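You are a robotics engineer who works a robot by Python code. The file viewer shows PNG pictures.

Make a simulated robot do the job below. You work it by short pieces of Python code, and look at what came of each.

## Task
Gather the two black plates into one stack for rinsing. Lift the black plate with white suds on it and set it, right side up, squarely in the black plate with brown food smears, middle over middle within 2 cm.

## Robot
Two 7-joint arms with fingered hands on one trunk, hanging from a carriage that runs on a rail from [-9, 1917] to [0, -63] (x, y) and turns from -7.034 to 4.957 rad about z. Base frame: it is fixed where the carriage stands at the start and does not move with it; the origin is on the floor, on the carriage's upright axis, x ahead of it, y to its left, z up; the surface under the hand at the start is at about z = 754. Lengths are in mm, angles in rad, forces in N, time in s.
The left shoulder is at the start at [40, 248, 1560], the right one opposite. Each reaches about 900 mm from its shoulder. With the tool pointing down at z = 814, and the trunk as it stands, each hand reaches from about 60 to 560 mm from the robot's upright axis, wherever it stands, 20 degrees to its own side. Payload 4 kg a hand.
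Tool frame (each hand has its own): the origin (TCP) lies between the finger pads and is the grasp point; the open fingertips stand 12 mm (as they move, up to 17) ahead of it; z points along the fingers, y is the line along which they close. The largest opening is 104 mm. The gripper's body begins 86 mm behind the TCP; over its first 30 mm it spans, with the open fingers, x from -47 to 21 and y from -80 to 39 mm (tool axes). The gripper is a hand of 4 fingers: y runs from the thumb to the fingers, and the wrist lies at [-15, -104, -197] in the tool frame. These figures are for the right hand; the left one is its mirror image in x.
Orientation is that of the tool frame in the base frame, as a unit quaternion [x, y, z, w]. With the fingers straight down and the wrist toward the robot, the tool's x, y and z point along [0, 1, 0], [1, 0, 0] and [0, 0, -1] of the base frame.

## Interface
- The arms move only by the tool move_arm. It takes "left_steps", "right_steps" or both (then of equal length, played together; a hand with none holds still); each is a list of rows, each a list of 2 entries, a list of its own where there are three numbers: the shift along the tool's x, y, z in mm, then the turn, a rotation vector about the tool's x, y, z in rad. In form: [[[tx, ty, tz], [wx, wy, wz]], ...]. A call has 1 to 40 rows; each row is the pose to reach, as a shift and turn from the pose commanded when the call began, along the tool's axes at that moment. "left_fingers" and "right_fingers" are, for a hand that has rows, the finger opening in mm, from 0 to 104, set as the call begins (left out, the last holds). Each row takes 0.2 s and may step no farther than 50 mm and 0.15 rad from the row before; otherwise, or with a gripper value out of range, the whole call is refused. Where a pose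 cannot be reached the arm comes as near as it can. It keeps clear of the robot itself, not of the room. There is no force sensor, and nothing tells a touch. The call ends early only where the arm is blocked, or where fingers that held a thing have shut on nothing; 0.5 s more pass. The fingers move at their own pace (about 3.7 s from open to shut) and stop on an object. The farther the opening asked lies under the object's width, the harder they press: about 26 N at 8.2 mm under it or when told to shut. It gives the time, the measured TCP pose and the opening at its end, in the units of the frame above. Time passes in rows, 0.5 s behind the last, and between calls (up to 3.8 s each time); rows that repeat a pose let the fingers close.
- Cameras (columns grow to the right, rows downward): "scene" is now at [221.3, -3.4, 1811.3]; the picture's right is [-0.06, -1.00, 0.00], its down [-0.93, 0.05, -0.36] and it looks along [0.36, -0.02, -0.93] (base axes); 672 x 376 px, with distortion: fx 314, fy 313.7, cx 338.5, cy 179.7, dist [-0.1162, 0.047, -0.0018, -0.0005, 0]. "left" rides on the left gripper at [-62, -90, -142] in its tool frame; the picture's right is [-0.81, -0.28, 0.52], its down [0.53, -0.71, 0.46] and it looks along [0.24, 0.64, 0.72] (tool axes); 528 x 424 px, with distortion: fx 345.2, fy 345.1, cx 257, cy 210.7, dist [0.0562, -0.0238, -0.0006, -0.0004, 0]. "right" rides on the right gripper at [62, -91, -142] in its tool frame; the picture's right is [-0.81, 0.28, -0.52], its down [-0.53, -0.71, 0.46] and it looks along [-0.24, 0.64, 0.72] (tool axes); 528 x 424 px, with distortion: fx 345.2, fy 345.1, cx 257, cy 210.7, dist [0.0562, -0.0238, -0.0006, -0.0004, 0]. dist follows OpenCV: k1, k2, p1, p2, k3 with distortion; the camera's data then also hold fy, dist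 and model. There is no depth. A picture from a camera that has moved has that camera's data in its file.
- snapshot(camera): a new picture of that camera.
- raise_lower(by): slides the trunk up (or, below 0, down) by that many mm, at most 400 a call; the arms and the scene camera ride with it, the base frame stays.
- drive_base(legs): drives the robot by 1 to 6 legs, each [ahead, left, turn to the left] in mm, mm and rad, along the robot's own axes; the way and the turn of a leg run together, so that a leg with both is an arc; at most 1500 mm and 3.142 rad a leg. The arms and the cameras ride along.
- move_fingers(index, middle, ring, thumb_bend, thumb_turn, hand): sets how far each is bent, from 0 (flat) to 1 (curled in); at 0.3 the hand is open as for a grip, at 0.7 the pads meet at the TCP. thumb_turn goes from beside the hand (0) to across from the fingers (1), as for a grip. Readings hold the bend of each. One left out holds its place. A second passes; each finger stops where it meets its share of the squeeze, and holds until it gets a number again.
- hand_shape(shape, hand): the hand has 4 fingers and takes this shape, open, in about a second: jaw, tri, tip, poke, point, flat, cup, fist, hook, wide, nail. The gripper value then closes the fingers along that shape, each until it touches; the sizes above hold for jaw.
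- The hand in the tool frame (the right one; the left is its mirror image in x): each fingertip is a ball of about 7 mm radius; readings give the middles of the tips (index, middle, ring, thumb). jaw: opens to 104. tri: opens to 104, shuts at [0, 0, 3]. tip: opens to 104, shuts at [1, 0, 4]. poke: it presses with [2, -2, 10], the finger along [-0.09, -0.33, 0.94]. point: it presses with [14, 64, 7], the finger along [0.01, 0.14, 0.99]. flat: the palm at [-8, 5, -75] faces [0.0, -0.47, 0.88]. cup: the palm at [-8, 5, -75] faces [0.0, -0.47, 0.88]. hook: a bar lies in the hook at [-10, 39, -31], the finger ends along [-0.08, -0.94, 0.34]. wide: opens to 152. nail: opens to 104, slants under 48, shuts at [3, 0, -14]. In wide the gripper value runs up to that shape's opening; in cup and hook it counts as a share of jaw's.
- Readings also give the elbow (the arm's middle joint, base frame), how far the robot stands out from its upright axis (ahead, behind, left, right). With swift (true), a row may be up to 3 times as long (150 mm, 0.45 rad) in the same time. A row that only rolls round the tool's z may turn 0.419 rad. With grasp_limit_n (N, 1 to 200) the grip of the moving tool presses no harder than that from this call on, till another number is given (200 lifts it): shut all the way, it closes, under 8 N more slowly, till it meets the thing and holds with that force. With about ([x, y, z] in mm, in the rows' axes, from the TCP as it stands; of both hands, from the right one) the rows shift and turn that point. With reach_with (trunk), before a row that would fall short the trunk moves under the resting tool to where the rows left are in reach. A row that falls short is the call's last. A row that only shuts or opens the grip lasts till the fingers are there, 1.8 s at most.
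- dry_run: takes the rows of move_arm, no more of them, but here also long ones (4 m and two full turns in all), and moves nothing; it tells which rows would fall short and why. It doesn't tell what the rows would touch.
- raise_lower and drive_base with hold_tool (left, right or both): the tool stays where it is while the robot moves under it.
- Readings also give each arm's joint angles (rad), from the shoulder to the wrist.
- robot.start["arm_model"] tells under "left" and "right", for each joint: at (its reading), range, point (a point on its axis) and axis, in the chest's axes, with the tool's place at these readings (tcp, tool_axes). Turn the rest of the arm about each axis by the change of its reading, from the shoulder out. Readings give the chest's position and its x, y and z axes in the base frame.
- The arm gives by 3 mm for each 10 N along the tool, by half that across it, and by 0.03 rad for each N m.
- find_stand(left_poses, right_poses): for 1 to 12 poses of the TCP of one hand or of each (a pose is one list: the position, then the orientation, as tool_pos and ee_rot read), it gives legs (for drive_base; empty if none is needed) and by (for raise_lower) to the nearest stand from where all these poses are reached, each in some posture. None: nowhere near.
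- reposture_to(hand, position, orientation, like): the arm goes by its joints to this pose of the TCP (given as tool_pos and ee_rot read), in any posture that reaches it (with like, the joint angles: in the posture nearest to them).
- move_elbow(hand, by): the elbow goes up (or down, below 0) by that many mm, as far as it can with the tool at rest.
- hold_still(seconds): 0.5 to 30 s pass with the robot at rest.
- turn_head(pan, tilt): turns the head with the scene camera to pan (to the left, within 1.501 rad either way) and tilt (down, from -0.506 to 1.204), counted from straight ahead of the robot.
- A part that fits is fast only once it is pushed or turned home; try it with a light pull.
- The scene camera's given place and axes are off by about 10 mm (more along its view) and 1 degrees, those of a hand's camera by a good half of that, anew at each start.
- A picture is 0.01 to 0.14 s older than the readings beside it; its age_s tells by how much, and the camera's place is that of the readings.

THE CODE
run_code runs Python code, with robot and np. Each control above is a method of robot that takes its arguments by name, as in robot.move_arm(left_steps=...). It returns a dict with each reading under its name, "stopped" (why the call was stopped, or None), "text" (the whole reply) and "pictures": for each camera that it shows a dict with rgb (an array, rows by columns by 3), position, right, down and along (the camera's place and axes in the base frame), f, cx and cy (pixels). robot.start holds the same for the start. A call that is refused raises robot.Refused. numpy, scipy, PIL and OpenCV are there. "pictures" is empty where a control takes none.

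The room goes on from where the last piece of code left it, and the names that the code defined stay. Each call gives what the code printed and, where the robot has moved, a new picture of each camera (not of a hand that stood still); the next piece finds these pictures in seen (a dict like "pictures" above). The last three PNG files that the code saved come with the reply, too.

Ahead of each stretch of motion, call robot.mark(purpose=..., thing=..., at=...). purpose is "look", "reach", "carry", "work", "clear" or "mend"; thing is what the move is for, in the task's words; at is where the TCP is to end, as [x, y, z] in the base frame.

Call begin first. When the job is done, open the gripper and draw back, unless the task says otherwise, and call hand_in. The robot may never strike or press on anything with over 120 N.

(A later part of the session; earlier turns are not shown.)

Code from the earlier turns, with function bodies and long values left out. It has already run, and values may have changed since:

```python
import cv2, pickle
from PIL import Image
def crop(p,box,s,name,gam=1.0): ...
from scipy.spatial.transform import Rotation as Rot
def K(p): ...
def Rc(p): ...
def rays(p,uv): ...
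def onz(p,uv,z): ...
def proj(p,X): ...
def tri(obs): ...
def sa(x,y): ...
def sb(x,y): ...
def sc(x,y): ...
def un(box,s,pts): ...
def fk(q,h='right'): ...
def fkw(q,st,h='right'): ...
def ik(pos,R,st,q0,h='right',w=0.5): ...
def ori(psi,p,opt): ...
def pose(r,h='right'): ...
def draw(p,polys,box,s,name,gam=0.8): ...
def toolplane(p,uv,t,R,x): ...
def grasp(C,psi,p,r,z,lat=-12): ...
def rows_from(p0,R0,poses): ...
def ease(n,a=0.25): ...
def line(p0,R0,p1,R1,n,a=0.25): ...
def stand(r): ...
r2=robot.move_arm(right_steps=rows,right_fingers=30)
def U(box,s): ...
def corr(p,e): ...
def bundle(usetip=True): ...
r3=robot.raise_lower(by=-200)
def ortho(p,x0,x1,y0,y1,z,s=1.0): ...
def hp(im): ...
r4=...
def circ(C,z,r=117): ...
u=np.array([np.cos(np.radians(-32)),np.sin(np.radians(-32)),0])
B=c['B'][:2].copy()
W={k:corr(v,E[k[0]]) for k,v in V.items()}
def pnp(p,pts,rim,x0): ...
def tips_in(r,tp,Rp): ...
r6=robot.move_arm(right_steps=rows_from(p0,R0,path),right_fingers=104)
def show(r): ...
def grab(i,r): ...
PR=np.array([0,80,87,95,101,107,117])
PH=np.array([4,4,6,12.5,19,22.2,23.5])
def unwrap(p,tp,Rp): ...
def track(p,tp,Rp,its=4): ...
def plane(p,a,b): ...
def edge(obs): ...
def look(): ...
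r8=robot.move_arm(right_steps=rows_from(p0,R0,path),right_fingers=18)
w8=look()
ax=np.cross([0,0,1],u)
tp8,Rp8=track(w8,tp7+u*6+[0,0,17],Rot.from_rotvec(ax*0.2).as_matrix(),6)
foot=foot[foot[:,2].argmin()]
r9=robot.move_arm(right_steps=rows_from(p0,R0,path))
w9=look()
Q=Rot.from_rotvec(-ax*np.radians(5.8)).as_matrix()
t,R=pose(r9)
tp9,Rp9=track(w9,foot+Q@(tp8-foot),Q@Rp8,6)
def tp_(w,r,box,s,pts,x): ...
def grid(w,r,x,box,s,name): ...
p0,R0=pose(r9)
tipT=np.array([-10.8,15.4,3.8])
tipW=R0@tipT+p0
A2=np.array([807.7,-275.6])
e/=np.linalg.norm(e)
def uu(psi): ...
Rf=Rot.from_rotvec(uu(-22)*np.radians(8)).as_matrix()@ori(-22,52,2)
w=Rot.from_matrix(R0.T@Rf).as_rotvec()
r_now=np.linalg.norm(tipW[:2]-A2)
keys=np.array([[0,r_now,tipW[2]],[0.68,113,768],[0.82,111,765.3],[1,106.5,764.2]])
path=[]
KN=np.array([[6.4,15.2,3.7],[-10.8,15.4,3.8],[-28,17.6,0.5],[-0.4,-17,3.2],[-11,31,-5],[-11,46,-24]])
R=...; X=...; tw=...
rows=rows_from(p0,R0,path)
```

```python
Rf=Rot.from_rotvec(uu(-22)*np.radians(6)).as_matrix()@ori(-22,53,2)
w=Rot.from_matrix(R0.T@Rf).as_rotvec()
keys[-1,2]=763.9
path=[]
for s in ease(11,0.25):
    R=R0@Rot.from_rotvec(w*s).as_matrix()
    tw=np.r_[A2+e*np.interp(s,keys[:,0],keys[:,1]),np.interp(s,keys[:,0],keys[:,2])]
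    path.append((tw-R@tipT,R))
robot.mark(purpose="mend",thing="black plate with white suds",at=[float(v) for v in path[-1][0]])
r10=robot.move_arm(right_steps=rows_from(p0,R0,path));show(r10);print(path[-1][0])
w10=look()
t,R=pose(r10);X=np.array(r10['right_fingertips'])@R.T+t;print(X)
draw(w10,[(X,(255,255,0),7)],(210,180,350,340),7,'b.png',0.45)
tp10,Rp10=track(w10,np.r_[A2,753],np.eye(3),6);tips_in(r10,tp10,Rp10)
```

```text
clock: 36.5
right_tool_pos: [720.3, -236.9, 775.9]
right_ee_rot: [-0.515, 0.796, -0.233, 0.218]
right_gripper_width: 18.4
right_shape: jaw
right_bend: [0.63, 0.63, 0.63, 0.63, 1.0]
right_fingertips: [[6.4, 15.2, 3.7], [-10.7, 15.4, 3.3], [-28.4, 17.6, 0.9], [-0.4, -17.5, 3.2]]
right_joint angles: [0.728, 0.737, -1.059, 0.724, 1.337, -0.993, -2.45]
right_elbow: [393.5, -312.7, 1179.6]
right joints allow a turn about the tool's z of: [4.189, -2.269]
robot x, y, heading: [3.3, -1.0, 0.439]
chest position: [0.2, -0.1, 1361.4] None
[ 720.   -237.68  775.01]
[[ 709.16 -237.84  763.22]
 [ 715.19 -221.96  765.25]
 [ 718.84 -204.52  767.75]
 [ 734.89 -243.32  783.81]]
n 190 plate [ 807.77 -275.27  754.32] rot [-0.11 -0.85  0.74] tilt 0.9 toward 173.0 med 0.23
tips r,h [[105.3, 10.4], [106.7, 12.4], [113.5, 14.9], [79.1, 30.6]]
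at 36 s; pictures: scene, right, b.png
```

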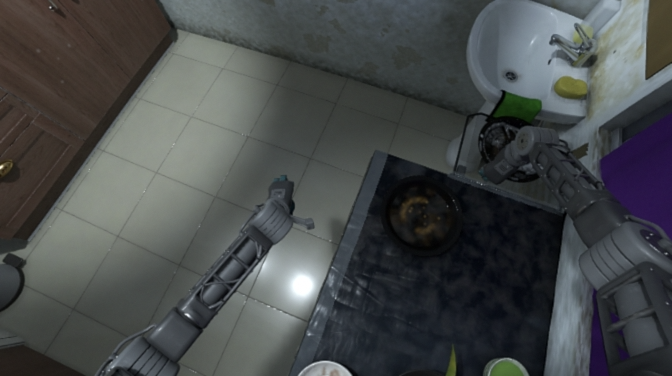

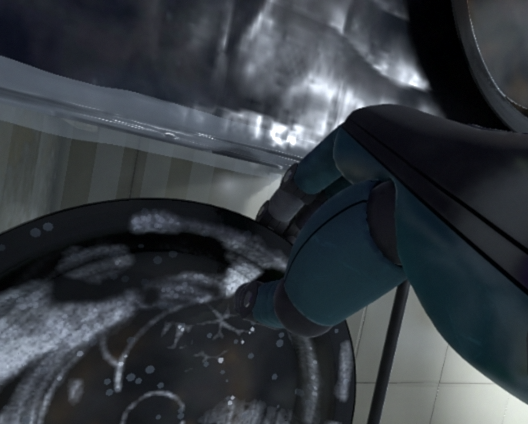

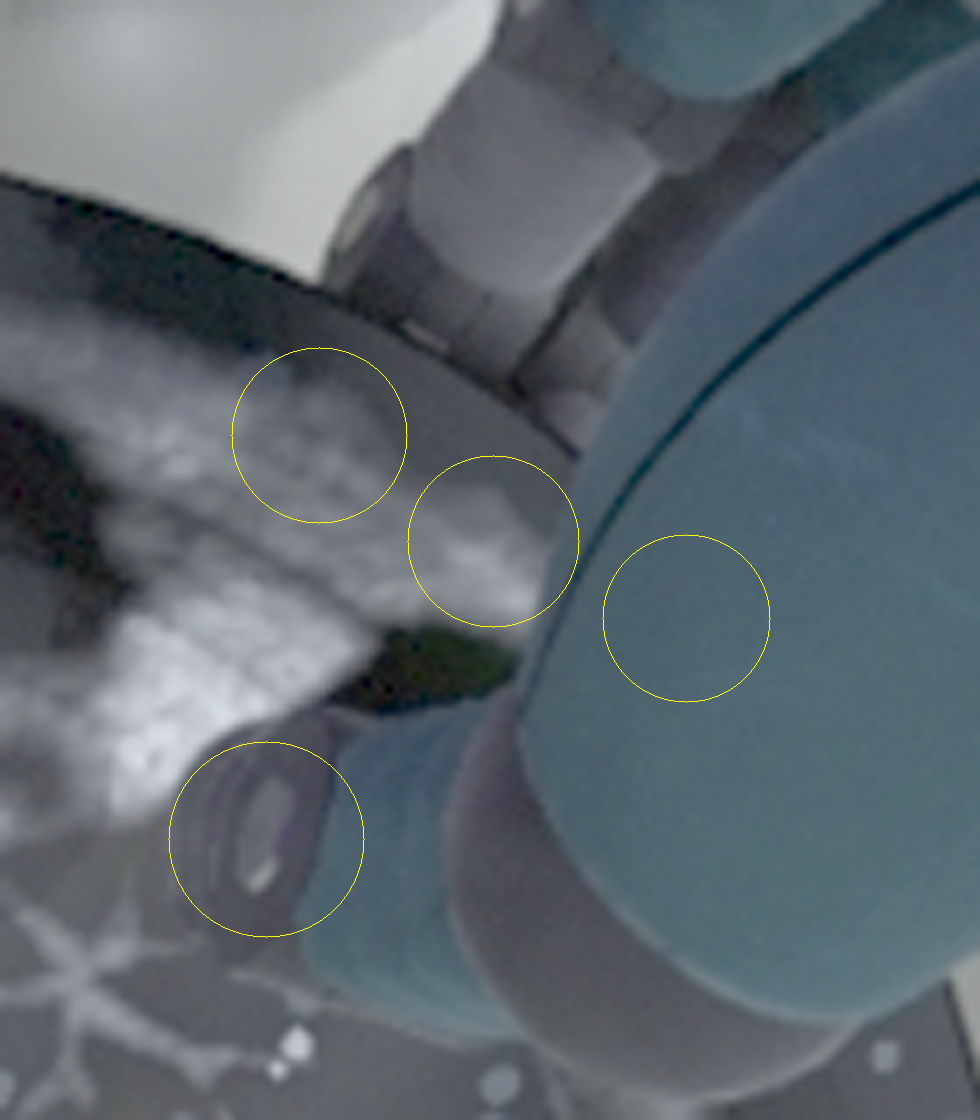

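```python
p0,R0=pose(r10)
path=[(p0+uu(-24)*1.3+[0,0,-1.7],R0)]
robot.mark(purpose="reach",thing="black plate with white suds",at=[float(v) for v in path[-1][0]])
r11=robot.move_arm(right_steps=rows_from(p0,R0,path))
r11=robot.move_fingers(thumb_bend=0.73,hand='right');show(r11)
w11=look()
t,R=pose(r11);X=np.array(r11['right_fingertips'])@R.T+t;print(X)
draw(w11,[(X,(255,255,0),7)],(210,180,350,340),7,'b.png',0.45)
tp11,Rp11=track(w11,tp10,Rp10,6);tips_in(r11,tp11,Rp11)
```

```text
clock: 38.3
right_tool_pos: [720.9, -238.6, 774.8]
right_ee_rot: [-0.514, 0.796, -0.234, 0.217]
right_gripper_width: 2.8
right_shape: fingers
right_bend: [0.63, 0.63, 0.63, 0.73, 1.0]
right_fingertips: [[5.9, 15.2, 3.7], [-10.7, 15.4, 3.3], [-28.4, 17.6, 0.9], [0.7, -1.2, 0.9]]
right_joint angles: [0.731, 0.726, -1.058, 0.703, 1.337, -0.991, -2.463]
right_elbow: [391.9, -305.5, 1175.4]
robot x, y, heading: [3.3, -1.0, 0.439]
chest position: [0.4, -0.3, 1361.4] None
[[ 709.95 -239.08  762.18]
 [ 715.83 -223.67  764.12]
 [ 719.52 -206.23  766.58]
 [ 722.02 -239.81  774.72]]
n 188 plate [ 805.97 -275.14  753.56] rot [ 0.12 -0.66  0.25] tilt 0.7 toward -170.0 med 0.18
tips r,h [[102.5, 9.6], [103.7, 11.5], [110.4, 13.9], [90.9, 22.0]]
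at 38 s; pictures: scene, right, b.png
```

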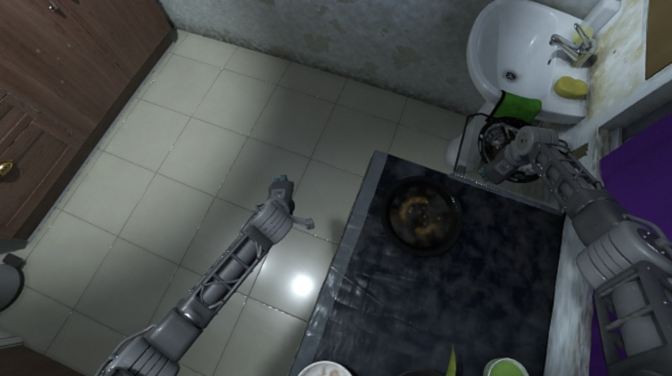

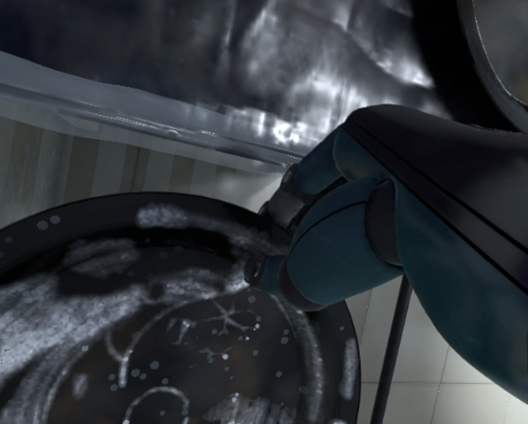

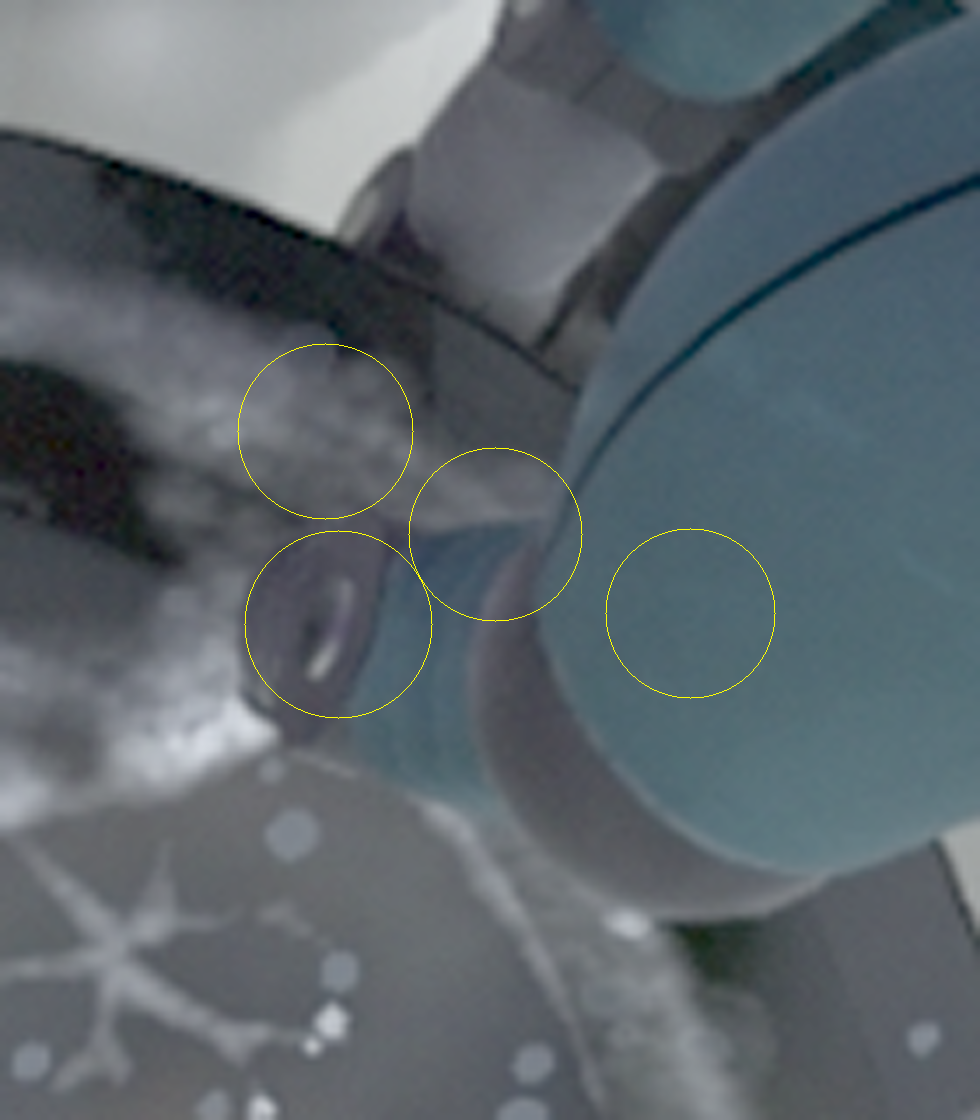

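```python
robot.mark(purpose="reach",thing="black plate with white suds",at=[721,-239,775])
r12=robot.move_fingers(index=0.72,middle=0.72,thumb_bend=0.745,hand='right');show(r12)
w12=look()
t,R=pose(r12);X=np.array(r12['right_fingertips'])@R.T+t;print(X)
draw(w12,[(X,(255,255,0),7)],(210,180,350,340),7,'b.png',0.45)
tp12,Rp12=track(w12,tp11,Rp11,6);tips_in(r12,tp12,Rp12)
```

```text
clock: 39.3
right_tool_pos: [720.1, -236.1, 773.1]
right_ee_rot: [-0.515, 0.796, -0.234, 0.216]
right_gripper_width: 0.1
right_shape: fingers
right_bend: [0.7, 0.7, 0.63, 0.72, 1.0]
right_fingertips: [[7.9, 7.8, 3.5], [-9.8, 7.9, 2.5], [-28.4, 17.6, 0.9], [1.9, -5.3, 2.1]]
right_joint angles: [0.731, 0.724, -1.059, 0.7, 1.337, -0.991, -2.463]
right_elbow: [390.3, -304.6, 1174.2]
robot x, y, heading: [3.3, -1.0, 0.439]
chest position: [0.0, -0.1, 1361.4] None
[[ 713.57 -241.09  764.86]
 [ 719.57 -224.61  767.42]
 [ 718.67 -203.75  764.83]
 [ 724.42 -240.07  774.38]]
n 172 plate [ 809.21 -277.92  755.8 ] rot [ 0.54 -0.16 -0.27] tilt 0.6 toward -106.0 med 0.18
tips r,h [[102.5, 9.0], [104.3, 11.4], [117.1, 8.6], [92.9, 18.5]]
at 40 s; pictures: scene, b.png
```

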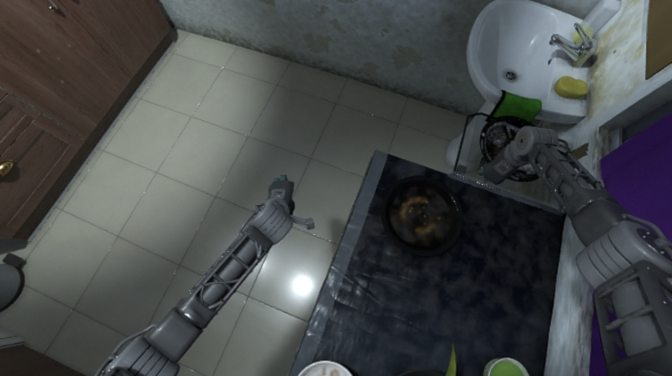

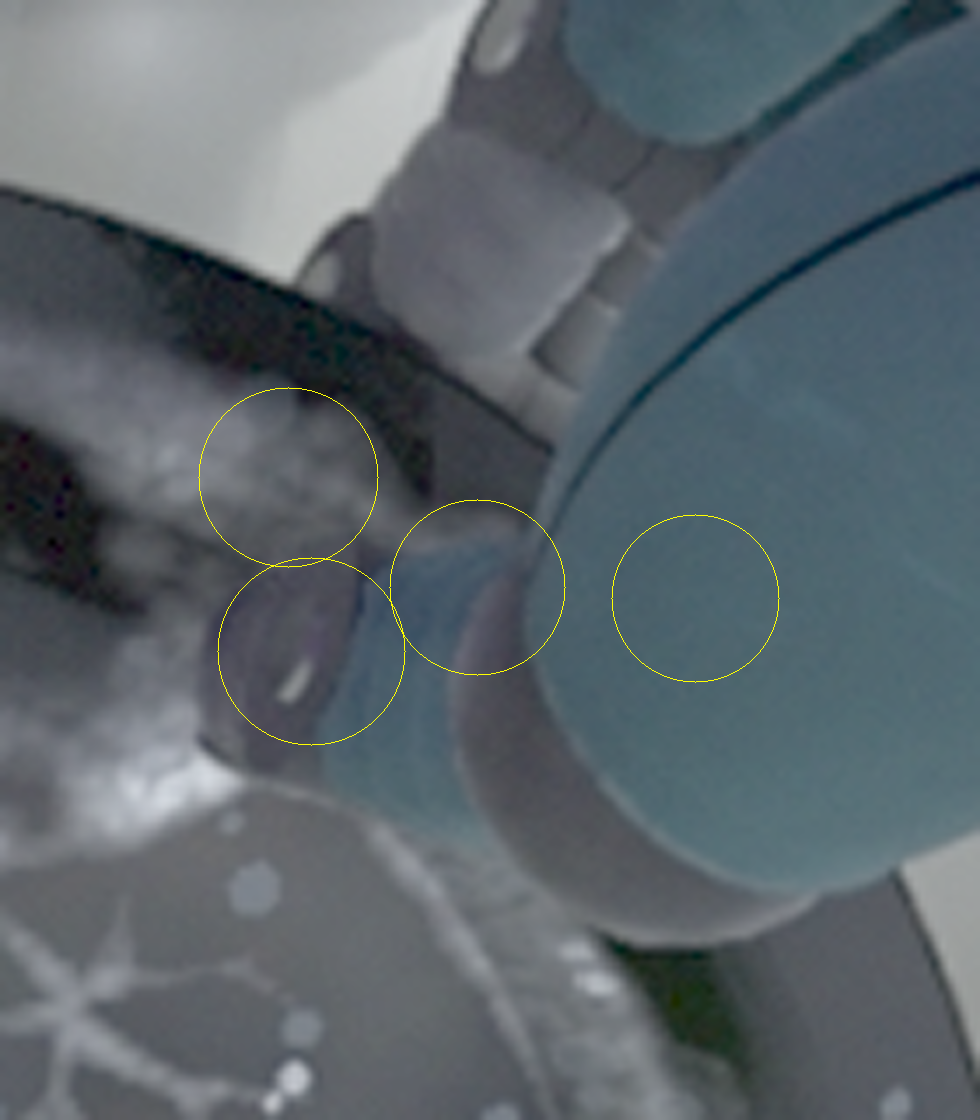

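```python
p0,R0=pose(r12)
ug=uu(-23);axg=np.cross([0,0,1],ug)
path=[]
for s in ease(10,0.3):
    path.append((p0-ug*15*s*s+[0,0,26*s],Rot.from_rotvec(-axg*np.radians(23)*s).as_matrix()@R0))
robot.mark(purpose="carry",thing="black plate with white suds",at=[float(v) for v in path[-1][0]])
r13=robot.move_arm(right_steps=rows_from(p0,R0,path));show(r13)
w13=look()
t,R=pose(r13);X=np.array(r13['right_fingertips'])@R.T+t;print(X)
draw(w13,[(X,(255,255,0),7)],(210,180,350,340),7,'b.png',0.45)
tp13,Rp13=track(w13,tp12-ug*15+[0,0,20],Rot.from_rotvec(axg*0.06).as_matrix(),6);tips_in(r13,tp13,Rp13)
print('lowest',(circ([0,0],0,86)@Rp13.T+tp13)[:,2].min())
```

```text
clock: 42.8
right_tool_pos: [705.8, -232.0, 799.2]
right_ee_rot: [-0.479, 0.722, -0.386, 0.318]
right_gripper_width: 0.1
right_shape: fingers
right_bend: [0.71, 0.71, 0.63, 0.69, 1.0]
right_fingertips: [[6.0, 7.3, 2.5], [-10.8, 5.2, 0.6], [-28.4, 17.6, 0.9], [0.9, -6.9, 1.4]]
right_joint angles: [0.616, 0.937, -1.211, 1.246, 0.714, -0.789, -1.717]
right_elbow: [365.0, -372.5, 1191.5]
right joints allow a turn about the tool's z of: [6.283, -2.618]
robot x, y, heading: [3.3, -1.0, 0.439]
chest position: [0.1, 0.0, 1361.2] None
[[ 702.58 -236.47  791.13]
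 [ 707.64 -220.77  795.39]
 [ 708.34 -201.34  786.13]
 [ 709.73 -234.88  804.36]]
n 388 plate [ 794.44 -272.99  777.88] rot [ 8.86  0.15 -2.3 ] tilt 8.9 toward -90.0 med 0.07
tips r,h [[99.5, 7.5], [102.4, 9.3], [112.3, -2.8], [94.4, 20.3]]
lowest 764.6371318203959
at 43 s; pictures: scene, right, b.png
```

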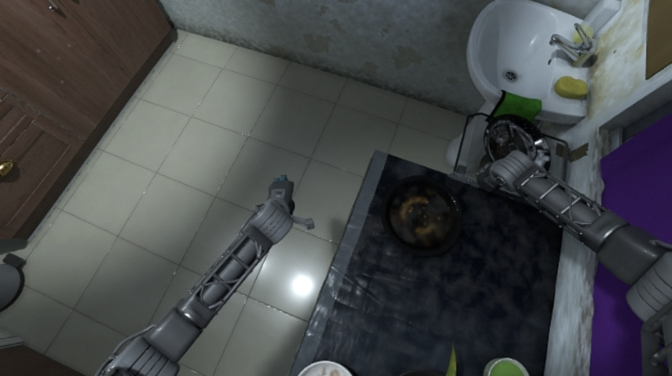

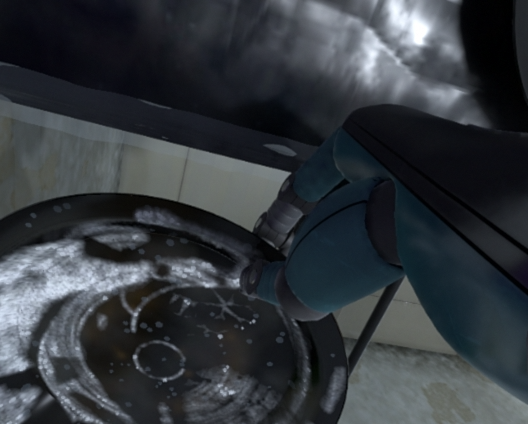

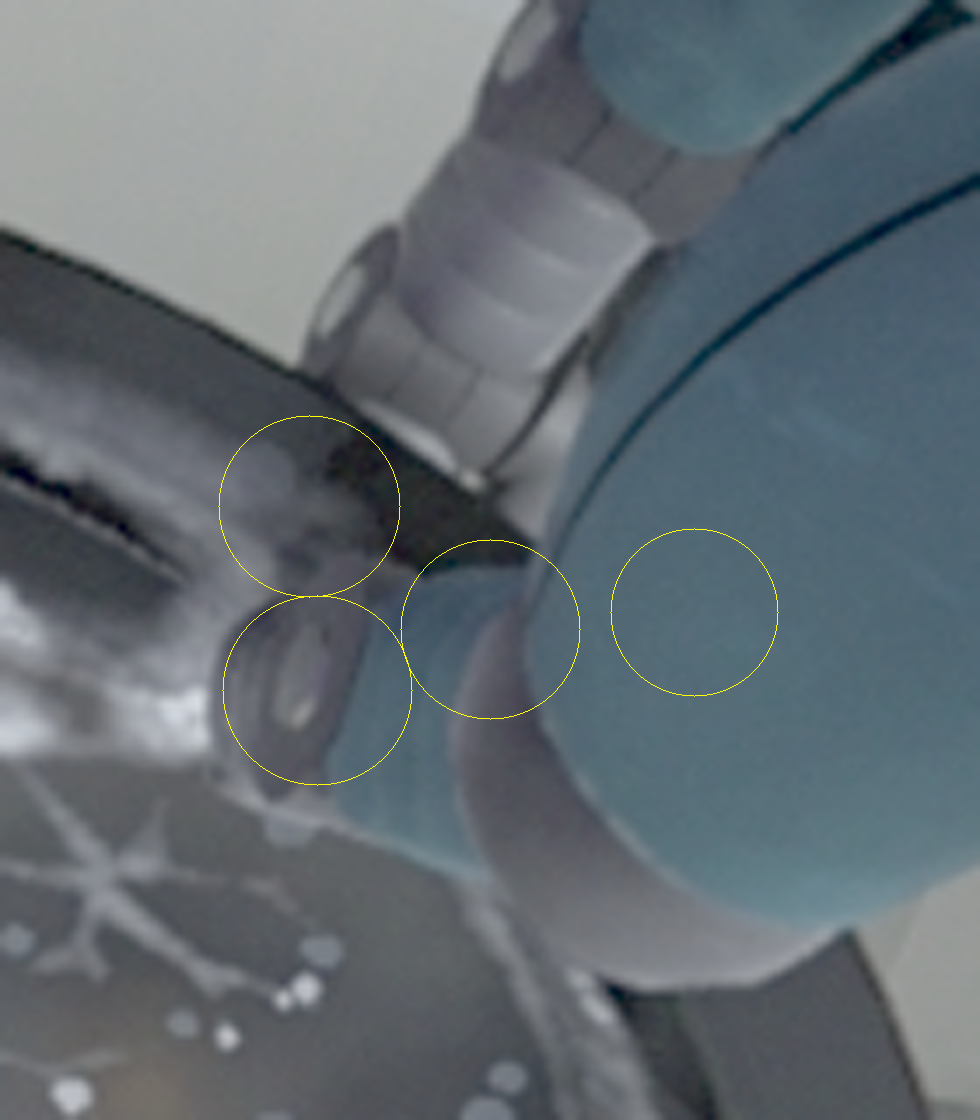

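```python
w13b=look();tpb,Rpb=track(w13b,tp13,Rp13,4)
p0,R0=pose(r13)
def inhand(r,tp,Rp):
    t,R=pose(r);return R.T@(tp-t),R.T@Rp
ht,hR=inhand(r13,tpb,Rpb)
def align(a,b):
    v=np.cross(a,b);return Rot.from_rotvec(v/np.linalg.norm(v)*np.arctan2(np.linalg.norm(v),a@b)).as_matrix()
def target(R0,ht,hR,psi,tilt,centre):
    R=align((R0@hR)[:,2],np.array([0,0,1.]))@R0
    d=R@ht;R=Rot.from_rotvec([0,0,np.radians(psi)-np.arctan2(d[1],d[0])]).as_matrix()@R
    R=Rot.from_rotvec(np.cross([0,0,1],uu(psi))*np.radians(tilt)).as_matrix()@R
    return np.array(centre)-R@ht,R
PSI=-30
p1,R1=target(R0,ht,hR,PSI,3,np.r_[B,800]-uu(PSI)*4)
print(p1,np.degrees(np.arcsin(-R1[2,2])),np.degrees(np.arcsin(R1[2,0])))
w=Rot.from_matrix(R0.T@R1).as_rotvec()
CP=np.array([p0,p0+[-15,10,50],p1+[40,-30,45],p1])
ss=np.linspace(0,1,300);Bz=sum(np.outer([1,3,3,1][k]*(1-ss)**(3-k)*ss**k,CP[k]) for k in range(4))
L=np.r_[0,np.cumsum(np.linalg.norm(np.diff(Bz,axis=0),axis=1))];print(L[-1])
path=[];q=np.array(r13['right_joint angles'])
for i,s in enumerate(ease(24,0.3)):
    p=np.array([np.interp(s*L[-1],L,Bz[:,k]) for k in range(3)]);R=R0@Rot.from_rotvec(w*min(1,(i+1)/14)).as_matrix();path.append((p,R))
    q,e_,pts=ik(p,R,stand(r13),q)
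    if i%2: print(p.round(),'plate low',((circ([0,0],0,86)@hR.T+ht)@R.T+p)[:,2].min().round(),'knuckle',((KN@R.T+p)[:,2].min()-8).round(),pts[3].round(),q)
rows=rows_from(p0,R0,path);print(robot.dry_run(right_steps=rows)['text'])
```

```text
n 388 plate [ 794.45 -272.99  777.87] rot [ 8.86  0.15 -2.29] tilt 8.9 toward -90.0 med 0.08
[409.14  -7.2  819.96] 30.102451687122258 2.881030292201691
387.27327226480077
[ 703. -230.  805.] plate low 772.0 knuckle 770.0 [ 367. -372. 1193.] [ 0.62  0.94 -1.21  1.26  0.71 -0.83 -1.71]
[ 691. -221.  816.] plate low 785.0 knuckle 781.0 [ 367. -377. 1197.] [ 0.62  0.96 -1.21  1.35  0.68 -0.9  -1.65]
[ 667. -203.  827.] plate low 798.0 knuckle 792.0 [ 365. -382. 1199.] [ 0.62  0.97 -1.22  1.46  0.63 -0.99 -1.57]
[ 633. -177.  836.] plate low 809.0 knuckle 801.0 [ 363. -382. 1197.] [ 0.6   0.97 -1.23  1.58  0.57 -1.1  -1.46]
[ 596. -150.  842.] plate low 816.0 knuckle 807.0 [ 362. -376. 1189.] [ 0.59  0.94 -1.25  1.68  0.52 -1.22 -1.37]
[ 560. -122.  846.] plate low 820.0 knuckle 810.0 [ 361. -364. 1177.] [ 0.58  0.89 -1.27  1.75  0.48 -1.33 -1.29]
[523. -94. 846.] plate low 822.0 knuckle 810.0 [ 359. -347. 1162.] [ 0.57  0.82 -1.29  1.8   0.44 -1.43 -1.22]
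[486. -66. 845.] plate low 820.0 knuckle 808.0 [ 355. -329. 1146.] [ 0.55  0.75 -1.32  1.83  0.39 -1.51 -1.15]
[452. -40. 839.] plate low 815.0 knuckle 803.0 [ 348. -308. 1129.] [ 0.53  0.67 -1.35  1.83  0.34 -1.57 -1.09]
[427. -21. 832.] plate low 807.0 knuckle 796.0 [ 341. -290. 1117.] [ 0.51  0.6  -1.37  1.81  0.31 -1.6  -1.05]
[413. -10. 824.] plate low 799.0 knuckle 788.0 [ 336. -279. 1109.] [ 0.5   0.56 -1.39  1.79  0.29 -1.61 -1.03]
[409.  -7. 820.] plate low 795.0 knuckle 784.0 [ 334. -276. 1107.] [ 0.5   0.55 -1.4   1.77  0.28 -1.61 -1.03]
every row is in reach
right fingertips at the last pose, as now bent (base frame): [[406.0, -12.0, 813.0], [412.0, 3.0, 815.0], [413.0, 20.0, 803.0], [414.0, -11.0, 825.0]]
at 43 s; pictures: scene
```

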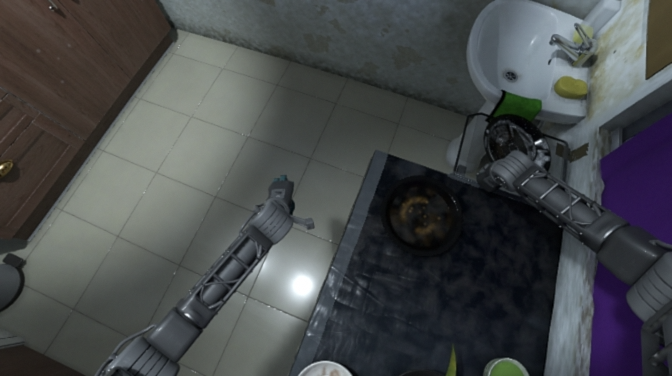

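```python
robot.mark(purpose="carry",thing="black plate with white suds",at=[float(v) for v in p1])
r14=robot.move_arm(right_steps=rows);show(r14)
w14=look()
t,R=pose(r14)
tp14,Rp14=track(w14,t+R@ht,R@hR,6);tips_in(r14,tp14,Rp14)
draw(w14,[(circ(B,777.7),(0,255,0),0)],(0,100,400,424),4,'a.png',0.5)
```

```text
clock: 47.9
right_tool_pos: [409.5, -7.2, 820.5]
right_ee_rot: [-0.487, 0.717, -0.429, 0.254]
right_gripper_width: 0.1
right_shape: fingers
right_bend: [0.71, 0.71, 0.63, 0.69, 1.0]
right_fingertips: [[6.0, 7.3, 2.5], [-10.8, 5.2, 0.6], [-28.4, 17.6, 0.9], [0.9, -6.9, 1.4]]
right_joint angles: [0.485, 0.546, -1.379, 1.777, 0.272, -1.618, -1.038]
right_elbow: [333.9, -277.1, 1104.1]
right joints allow a turn about the tool's z of: [4.014, -1.047]
robot x, y, heading: [3.3, -1.0, 0.439]
chest position: [0.1, -0.1, 1361.2] None
n 395 plate [494.71 -54.64 799.07] rot [ 1.5   2.84 -5.09] tilt 3.2 toward -30.0 med 0.07
tips r,h [[99.2, 8.7], [101.9, 10.4], [111.6, -1.8], [94.1, 21.5]]
at 48 s; pictures: scene, right, a.png
```

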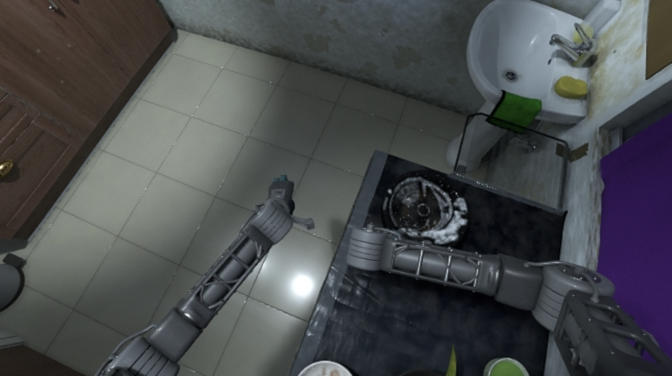

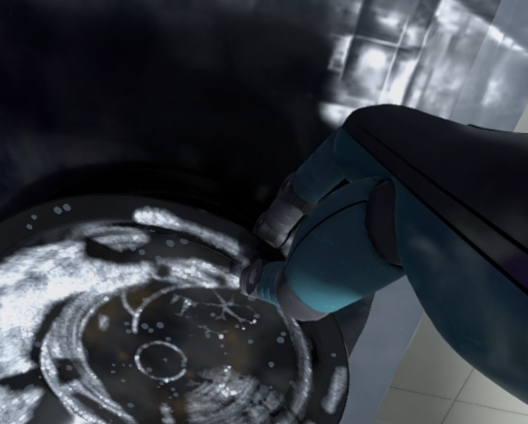

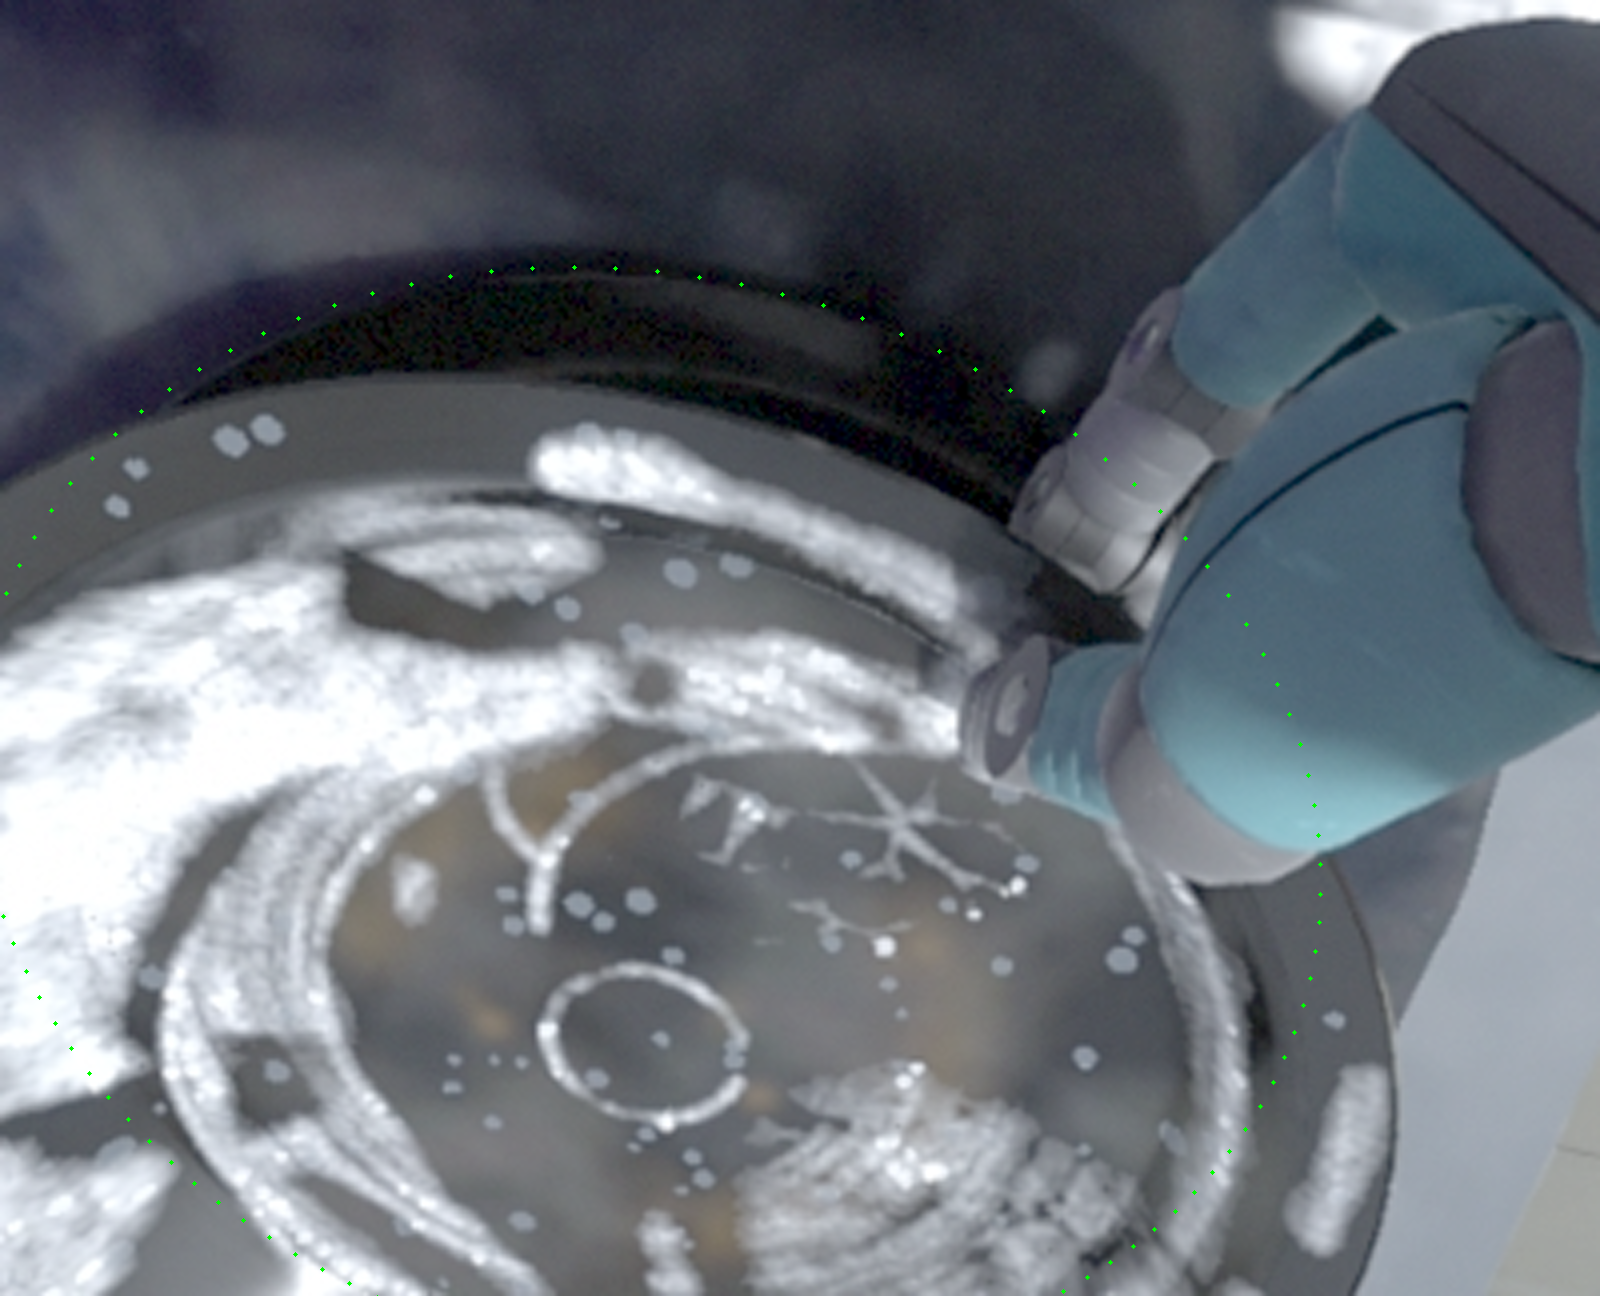

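```python
p0,R0=pose(r14)
B2=np.array([498.,-56.5])
d=tp14-p0;psi=np.degrees(np.arctan2(d[1],d[0]));ub=uu(psi);axb=np.cross([0,0,1],ub)
p1=np.r_[B2,795.5]-ub*92.8
n=15;sz=np.r_[ease(11,0.35),np.ones(4)];sp=ease(n,0.3)**2
path=[(p0+(p1-p0)*a,Rot.from_rotvec(axb*np.radians(29)*b).as_matrix()@R0) for a,b in zip(0.62*sz+0.38*sp,sp)]
KN2=np.array([[6.5,7.5,3],[-10.5,6.5,1.5],[-28,17.6,0.9],[-11,25,-3.5],[-11,41,-22],[-28,31,-10]])
def clear(p,R):
    X=KN2@R.T+p;X=np.vstack([X,(X[1]+X[3])/2]);r=np.linalg.norm(X[:,:2]-B2,axis=1)
    rr=np.arange(80,117.1,.5);return np.hypot(r[:,None]-rr,X[:,2:3]-(753+np.interp(rr,PR,PH))).min(1)-7
for p,R in path: print(p.round(1),np.degrees(np.arcsin(-R[2,2])).round(1),clear(p,R).round(1))
rows=rows_from(p0,R0,path);d=robot.dry_run(right_steps=rows)['text'];print(d)
if d.startswith('every') and min(clear(p,R).min() for p,R in path)>0.5:
    robot.mark(purpose="carry",thing="black plate with white suds",at=[float(v) for v in p1])
    r15=robot.move_arm(right_steps=rows);show(r15)
    w15=look()
    tp15,Rp15=track(w15,np.r_[B2,770]+ub*4,Rot.from_rotvec(axb*np.radians(2)).as_matrix()@Rp14,6);tips_in(r15,tp15,Rp15)
    draw(w15,[(circ(B2,777),(0,255,0),0)],(0,100,400,424),4,'a.png',0.5)
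```

```text
[409.6  -7.2 820.2] 30.2 [30.7 31.1 19.7 16.3 24.1 17.4 23.5]
[409.8  -7.4 819.4] 30.2 [29.9 30.3 18.8 15.5 23.4 16.6 22.7]
[410.3  -7.6 817.9] 30.4 [28.5 28.9 17.4 14.1 22.3 15.2 21.4]
[410.9  -8.  815.7] 31.0 [26.5 26.9 15.5 12.1 20.9 13.4 19.4]
[411.7  -8.4 813.2] 32.2 [24.2 24.5 13.2  9.9 19.7 11.6 17.1]
[412.5  -8.9 810.5] 33.9 [21.8 22.  10.9  7.7 18.8 10.  14.8]
[413.3  -9.4 807.6] 36.1 [19.3 19.4  8.6  5.5 18.1  8.6 12.4]
[414.2  -9.8 804.7] 38.9 [16.9 17.   6.4  3.6 17.7  7.6 10.2]
[414.9 -10.2 802.2] 42.1 [14.9 15.   4.7  2.3 17.9  7.3  8.4]
[415.5 -10.6 800.1] 45.9 [13.3 13.4  3.5  1.5 18.5  7.5  7.2]
[416.  -10.9 798.4] 50.2 [12.  12.3  3.   1.4 19.5  8.4  6.5]
[416.4 -11.1 797.2] 53.9 [11.1 11.5  2.8  1.7 20.5  9.2  6.2]
[416.7 -11.2 796.3] 56.7 [10.4 10.9  2.7  1.9 21.2  9.8  6. ]
[416.9 -11.3 795.7] 58.5 [10.  10.6  2.6  2.1 21.6 10.2  5.8]
[416.9 -11.4 795.5] 59.1 [ 9.9 10.5  2.6  2.2 21.8 10.3  5.8]
every row is in reach
right fingertips at the last pose, as now bent (base frame): [[411.0, -15.0, 789.0], [418.0, 0.0, 792.0], [415.0, 19.0, 786.0], [423.0, -16.0, 797.0]]
clock: 51.4
right_tool_pos: [415.3, -11.6, 795.3]
right_ee_rot: [-0.536, 0.8, -0.223, 0.153]
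right_gripper_width: 0.1
right_shape: fingers
right_bend: [0.7, 0.71, 0.63, 0.69, 1.0]
right_fingertips: [[6.0, 7.3, 2.5], [-10.8, 5.2, 0.6], [-28.0, 16.4, -0.3], [1.0, -5.6, 0.5]]
right_joint angles: [0.463, 0.698, -1.18, 1.737, 0.806, -1.299, -1.36]
right_elbow: [337.6, -322.9, 1123.0]
right joints allow a turn about the tool's z of: [2.793, -2.793]
robot x, y, heading: [3.3, -1.0, 0.439]
chest position: [0.1, 0.0, 1361.2] None
n 174 plate [499.37 -57.57 769.7 ] rot [ 2.94  4.64 -5.66] tilt 5.5 toward -35.0 med 0.18
tips r,h [[101.7, 10.1], [103.3, 12.6], [117.2, 6.4], [93.0, 19.3]]
at 51 s; pictures: scene, right, a.png
```

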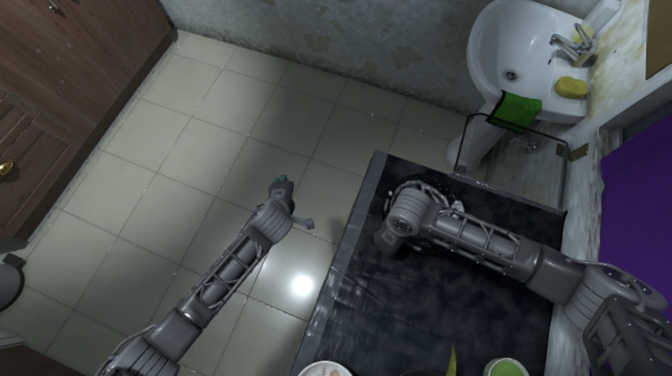

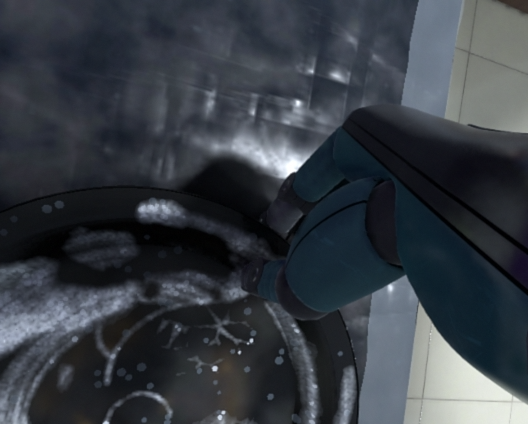

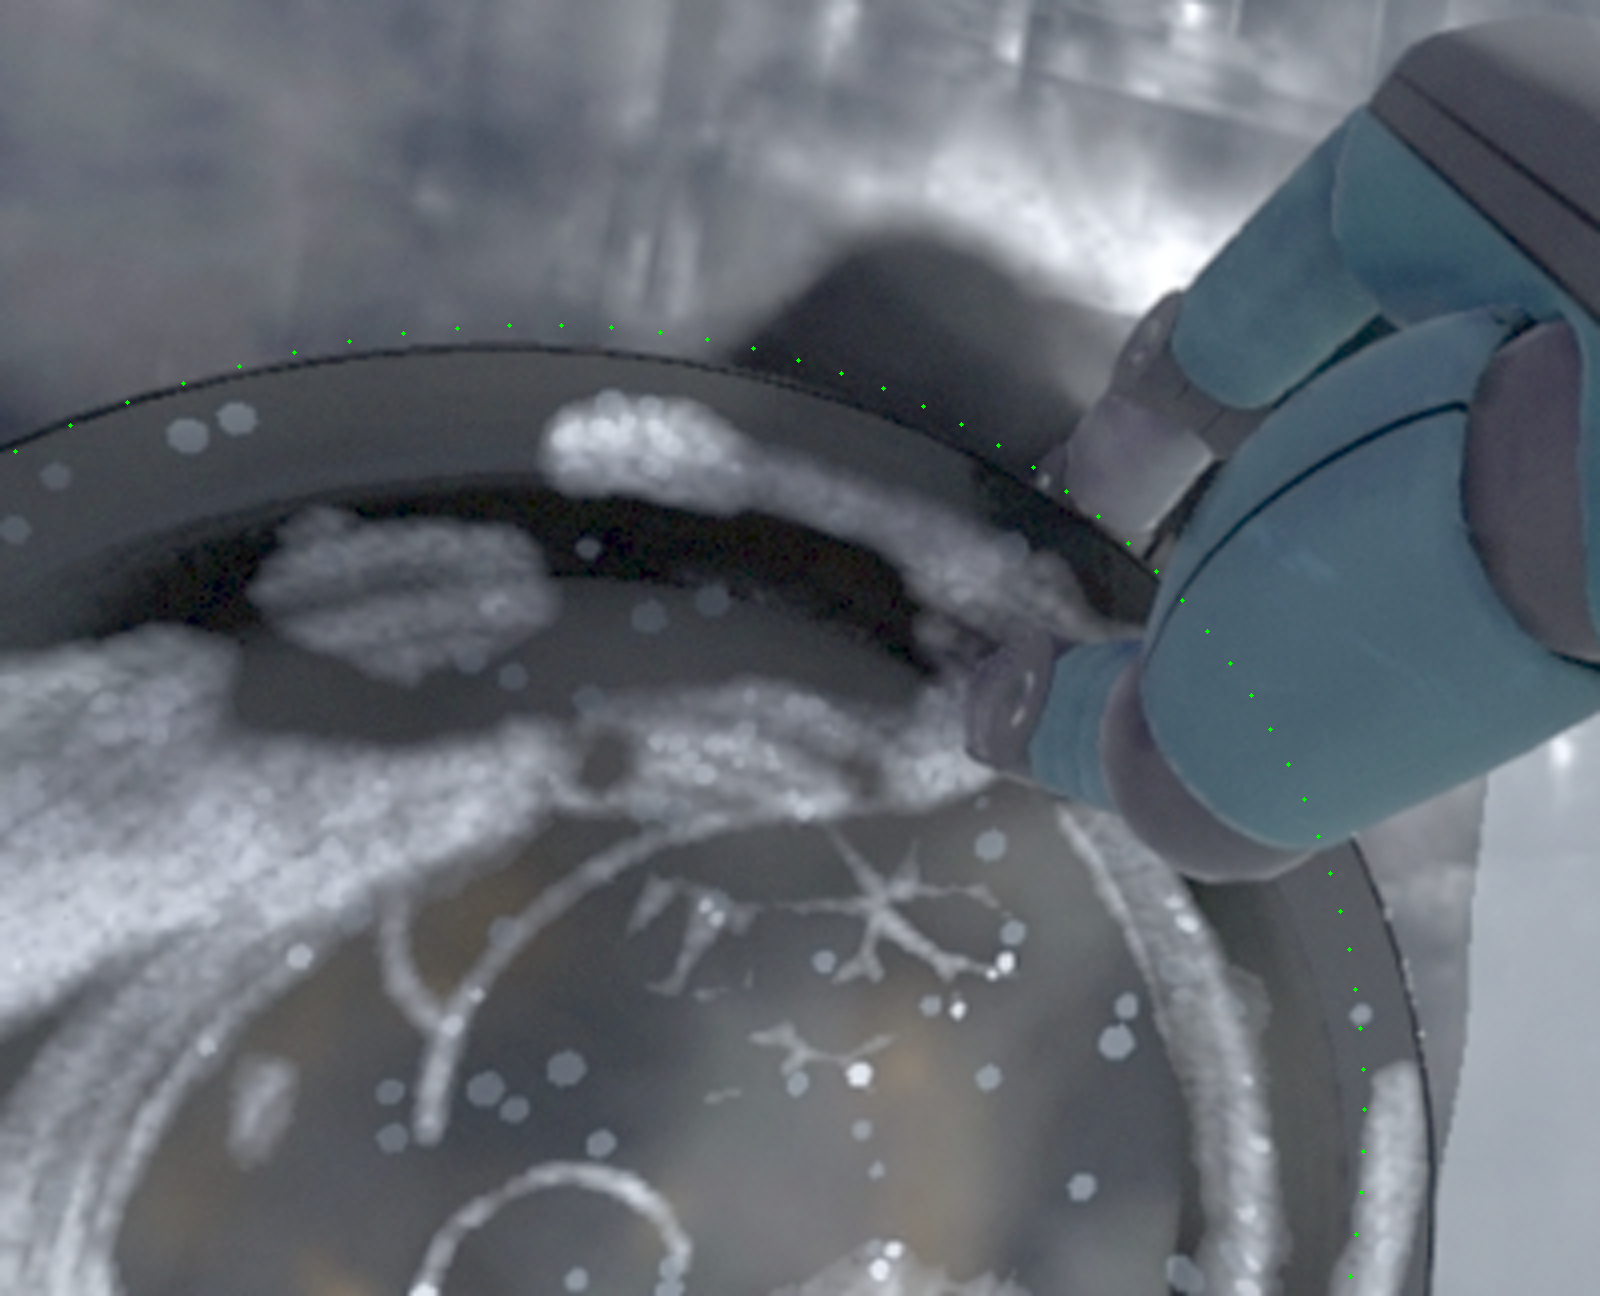

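```python
p0,R0=pose(r15)
steps=[(3,0),(8,-0.4),(13,-1.5),(18,-3),(23,-4.8),(28,-6.5),(32,-7)]
robot.mark(purpose="clear",thing="black plate with white suds",at=[float(v) for v in p0-ub*32+[0,0,-7]])
r16=robot.move_fingers(thumb_bend=0.54,hand='right');print(r16['right_fingertips'],r16['stopped'])
path=[(p0-ub*a+[0,0,b],R0) for a,b in steps]
r17=robot.move_arm(right_steps=rows_from(p0,R0,path));show(r17)
w17=look()
tp17,Rp17=track(w17,np.r_[B2,759],Rot.from_rotvec([0,0,np.radians(-5.6)]).as_matrix(),6);tips_in(r17,tp17,Rp17)
draw(w17,[(circ(B2,777),(0,255,0),0)],(0,100,400,424),4,'a.png',0.5)
```

```text
[[6.3, 10.8, 4.5], [-10.7, 3.8, 0.6], [-28.0, 16.4, -0.3], [-0.7, -24.2, 1.6]] None
clock: 54.5
right_tool_pos: [389.6, 2.6, 788.3]
right_ee_rot: [-0.535, 0.8, -0.223, 0.154]
right_gripper_width: 16.2
right_shape: fingers
right_bend: [0.72, 0.72, 0.63, 0.58, 1.0]
right_fingertips: [[3.8, 1.4, 2.3], [-11.3, 2.7, -0.1], [-28.0, 16.4, -0.3], [-1.7, -27.7, 3.1]]
right_joint angles: [0.442, 0.653, -1.208, 1.744, 0.752, -1.304, -1.3]
right_elbow: [330.7, -311.6, 1116.2]
right joints allow a turn about the tool's z of: [2.967, -2.793]
robot x, y, heading: [3.3, -1.0, 0.439]
chest position: [0.1, -0.1, 1361.2] None
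n 116 plate [496.58 -56.37 763.87] rot [ 1.76  3.06 -5.73] tilt 3.5 toward -33.0 med 0.21
tips r,h [[122.9, 14.2], [127.4, 15.4], [142.6, 7.6], [99.4, 30.2]]
at 54 s; pictures: scene, right, a.png
```

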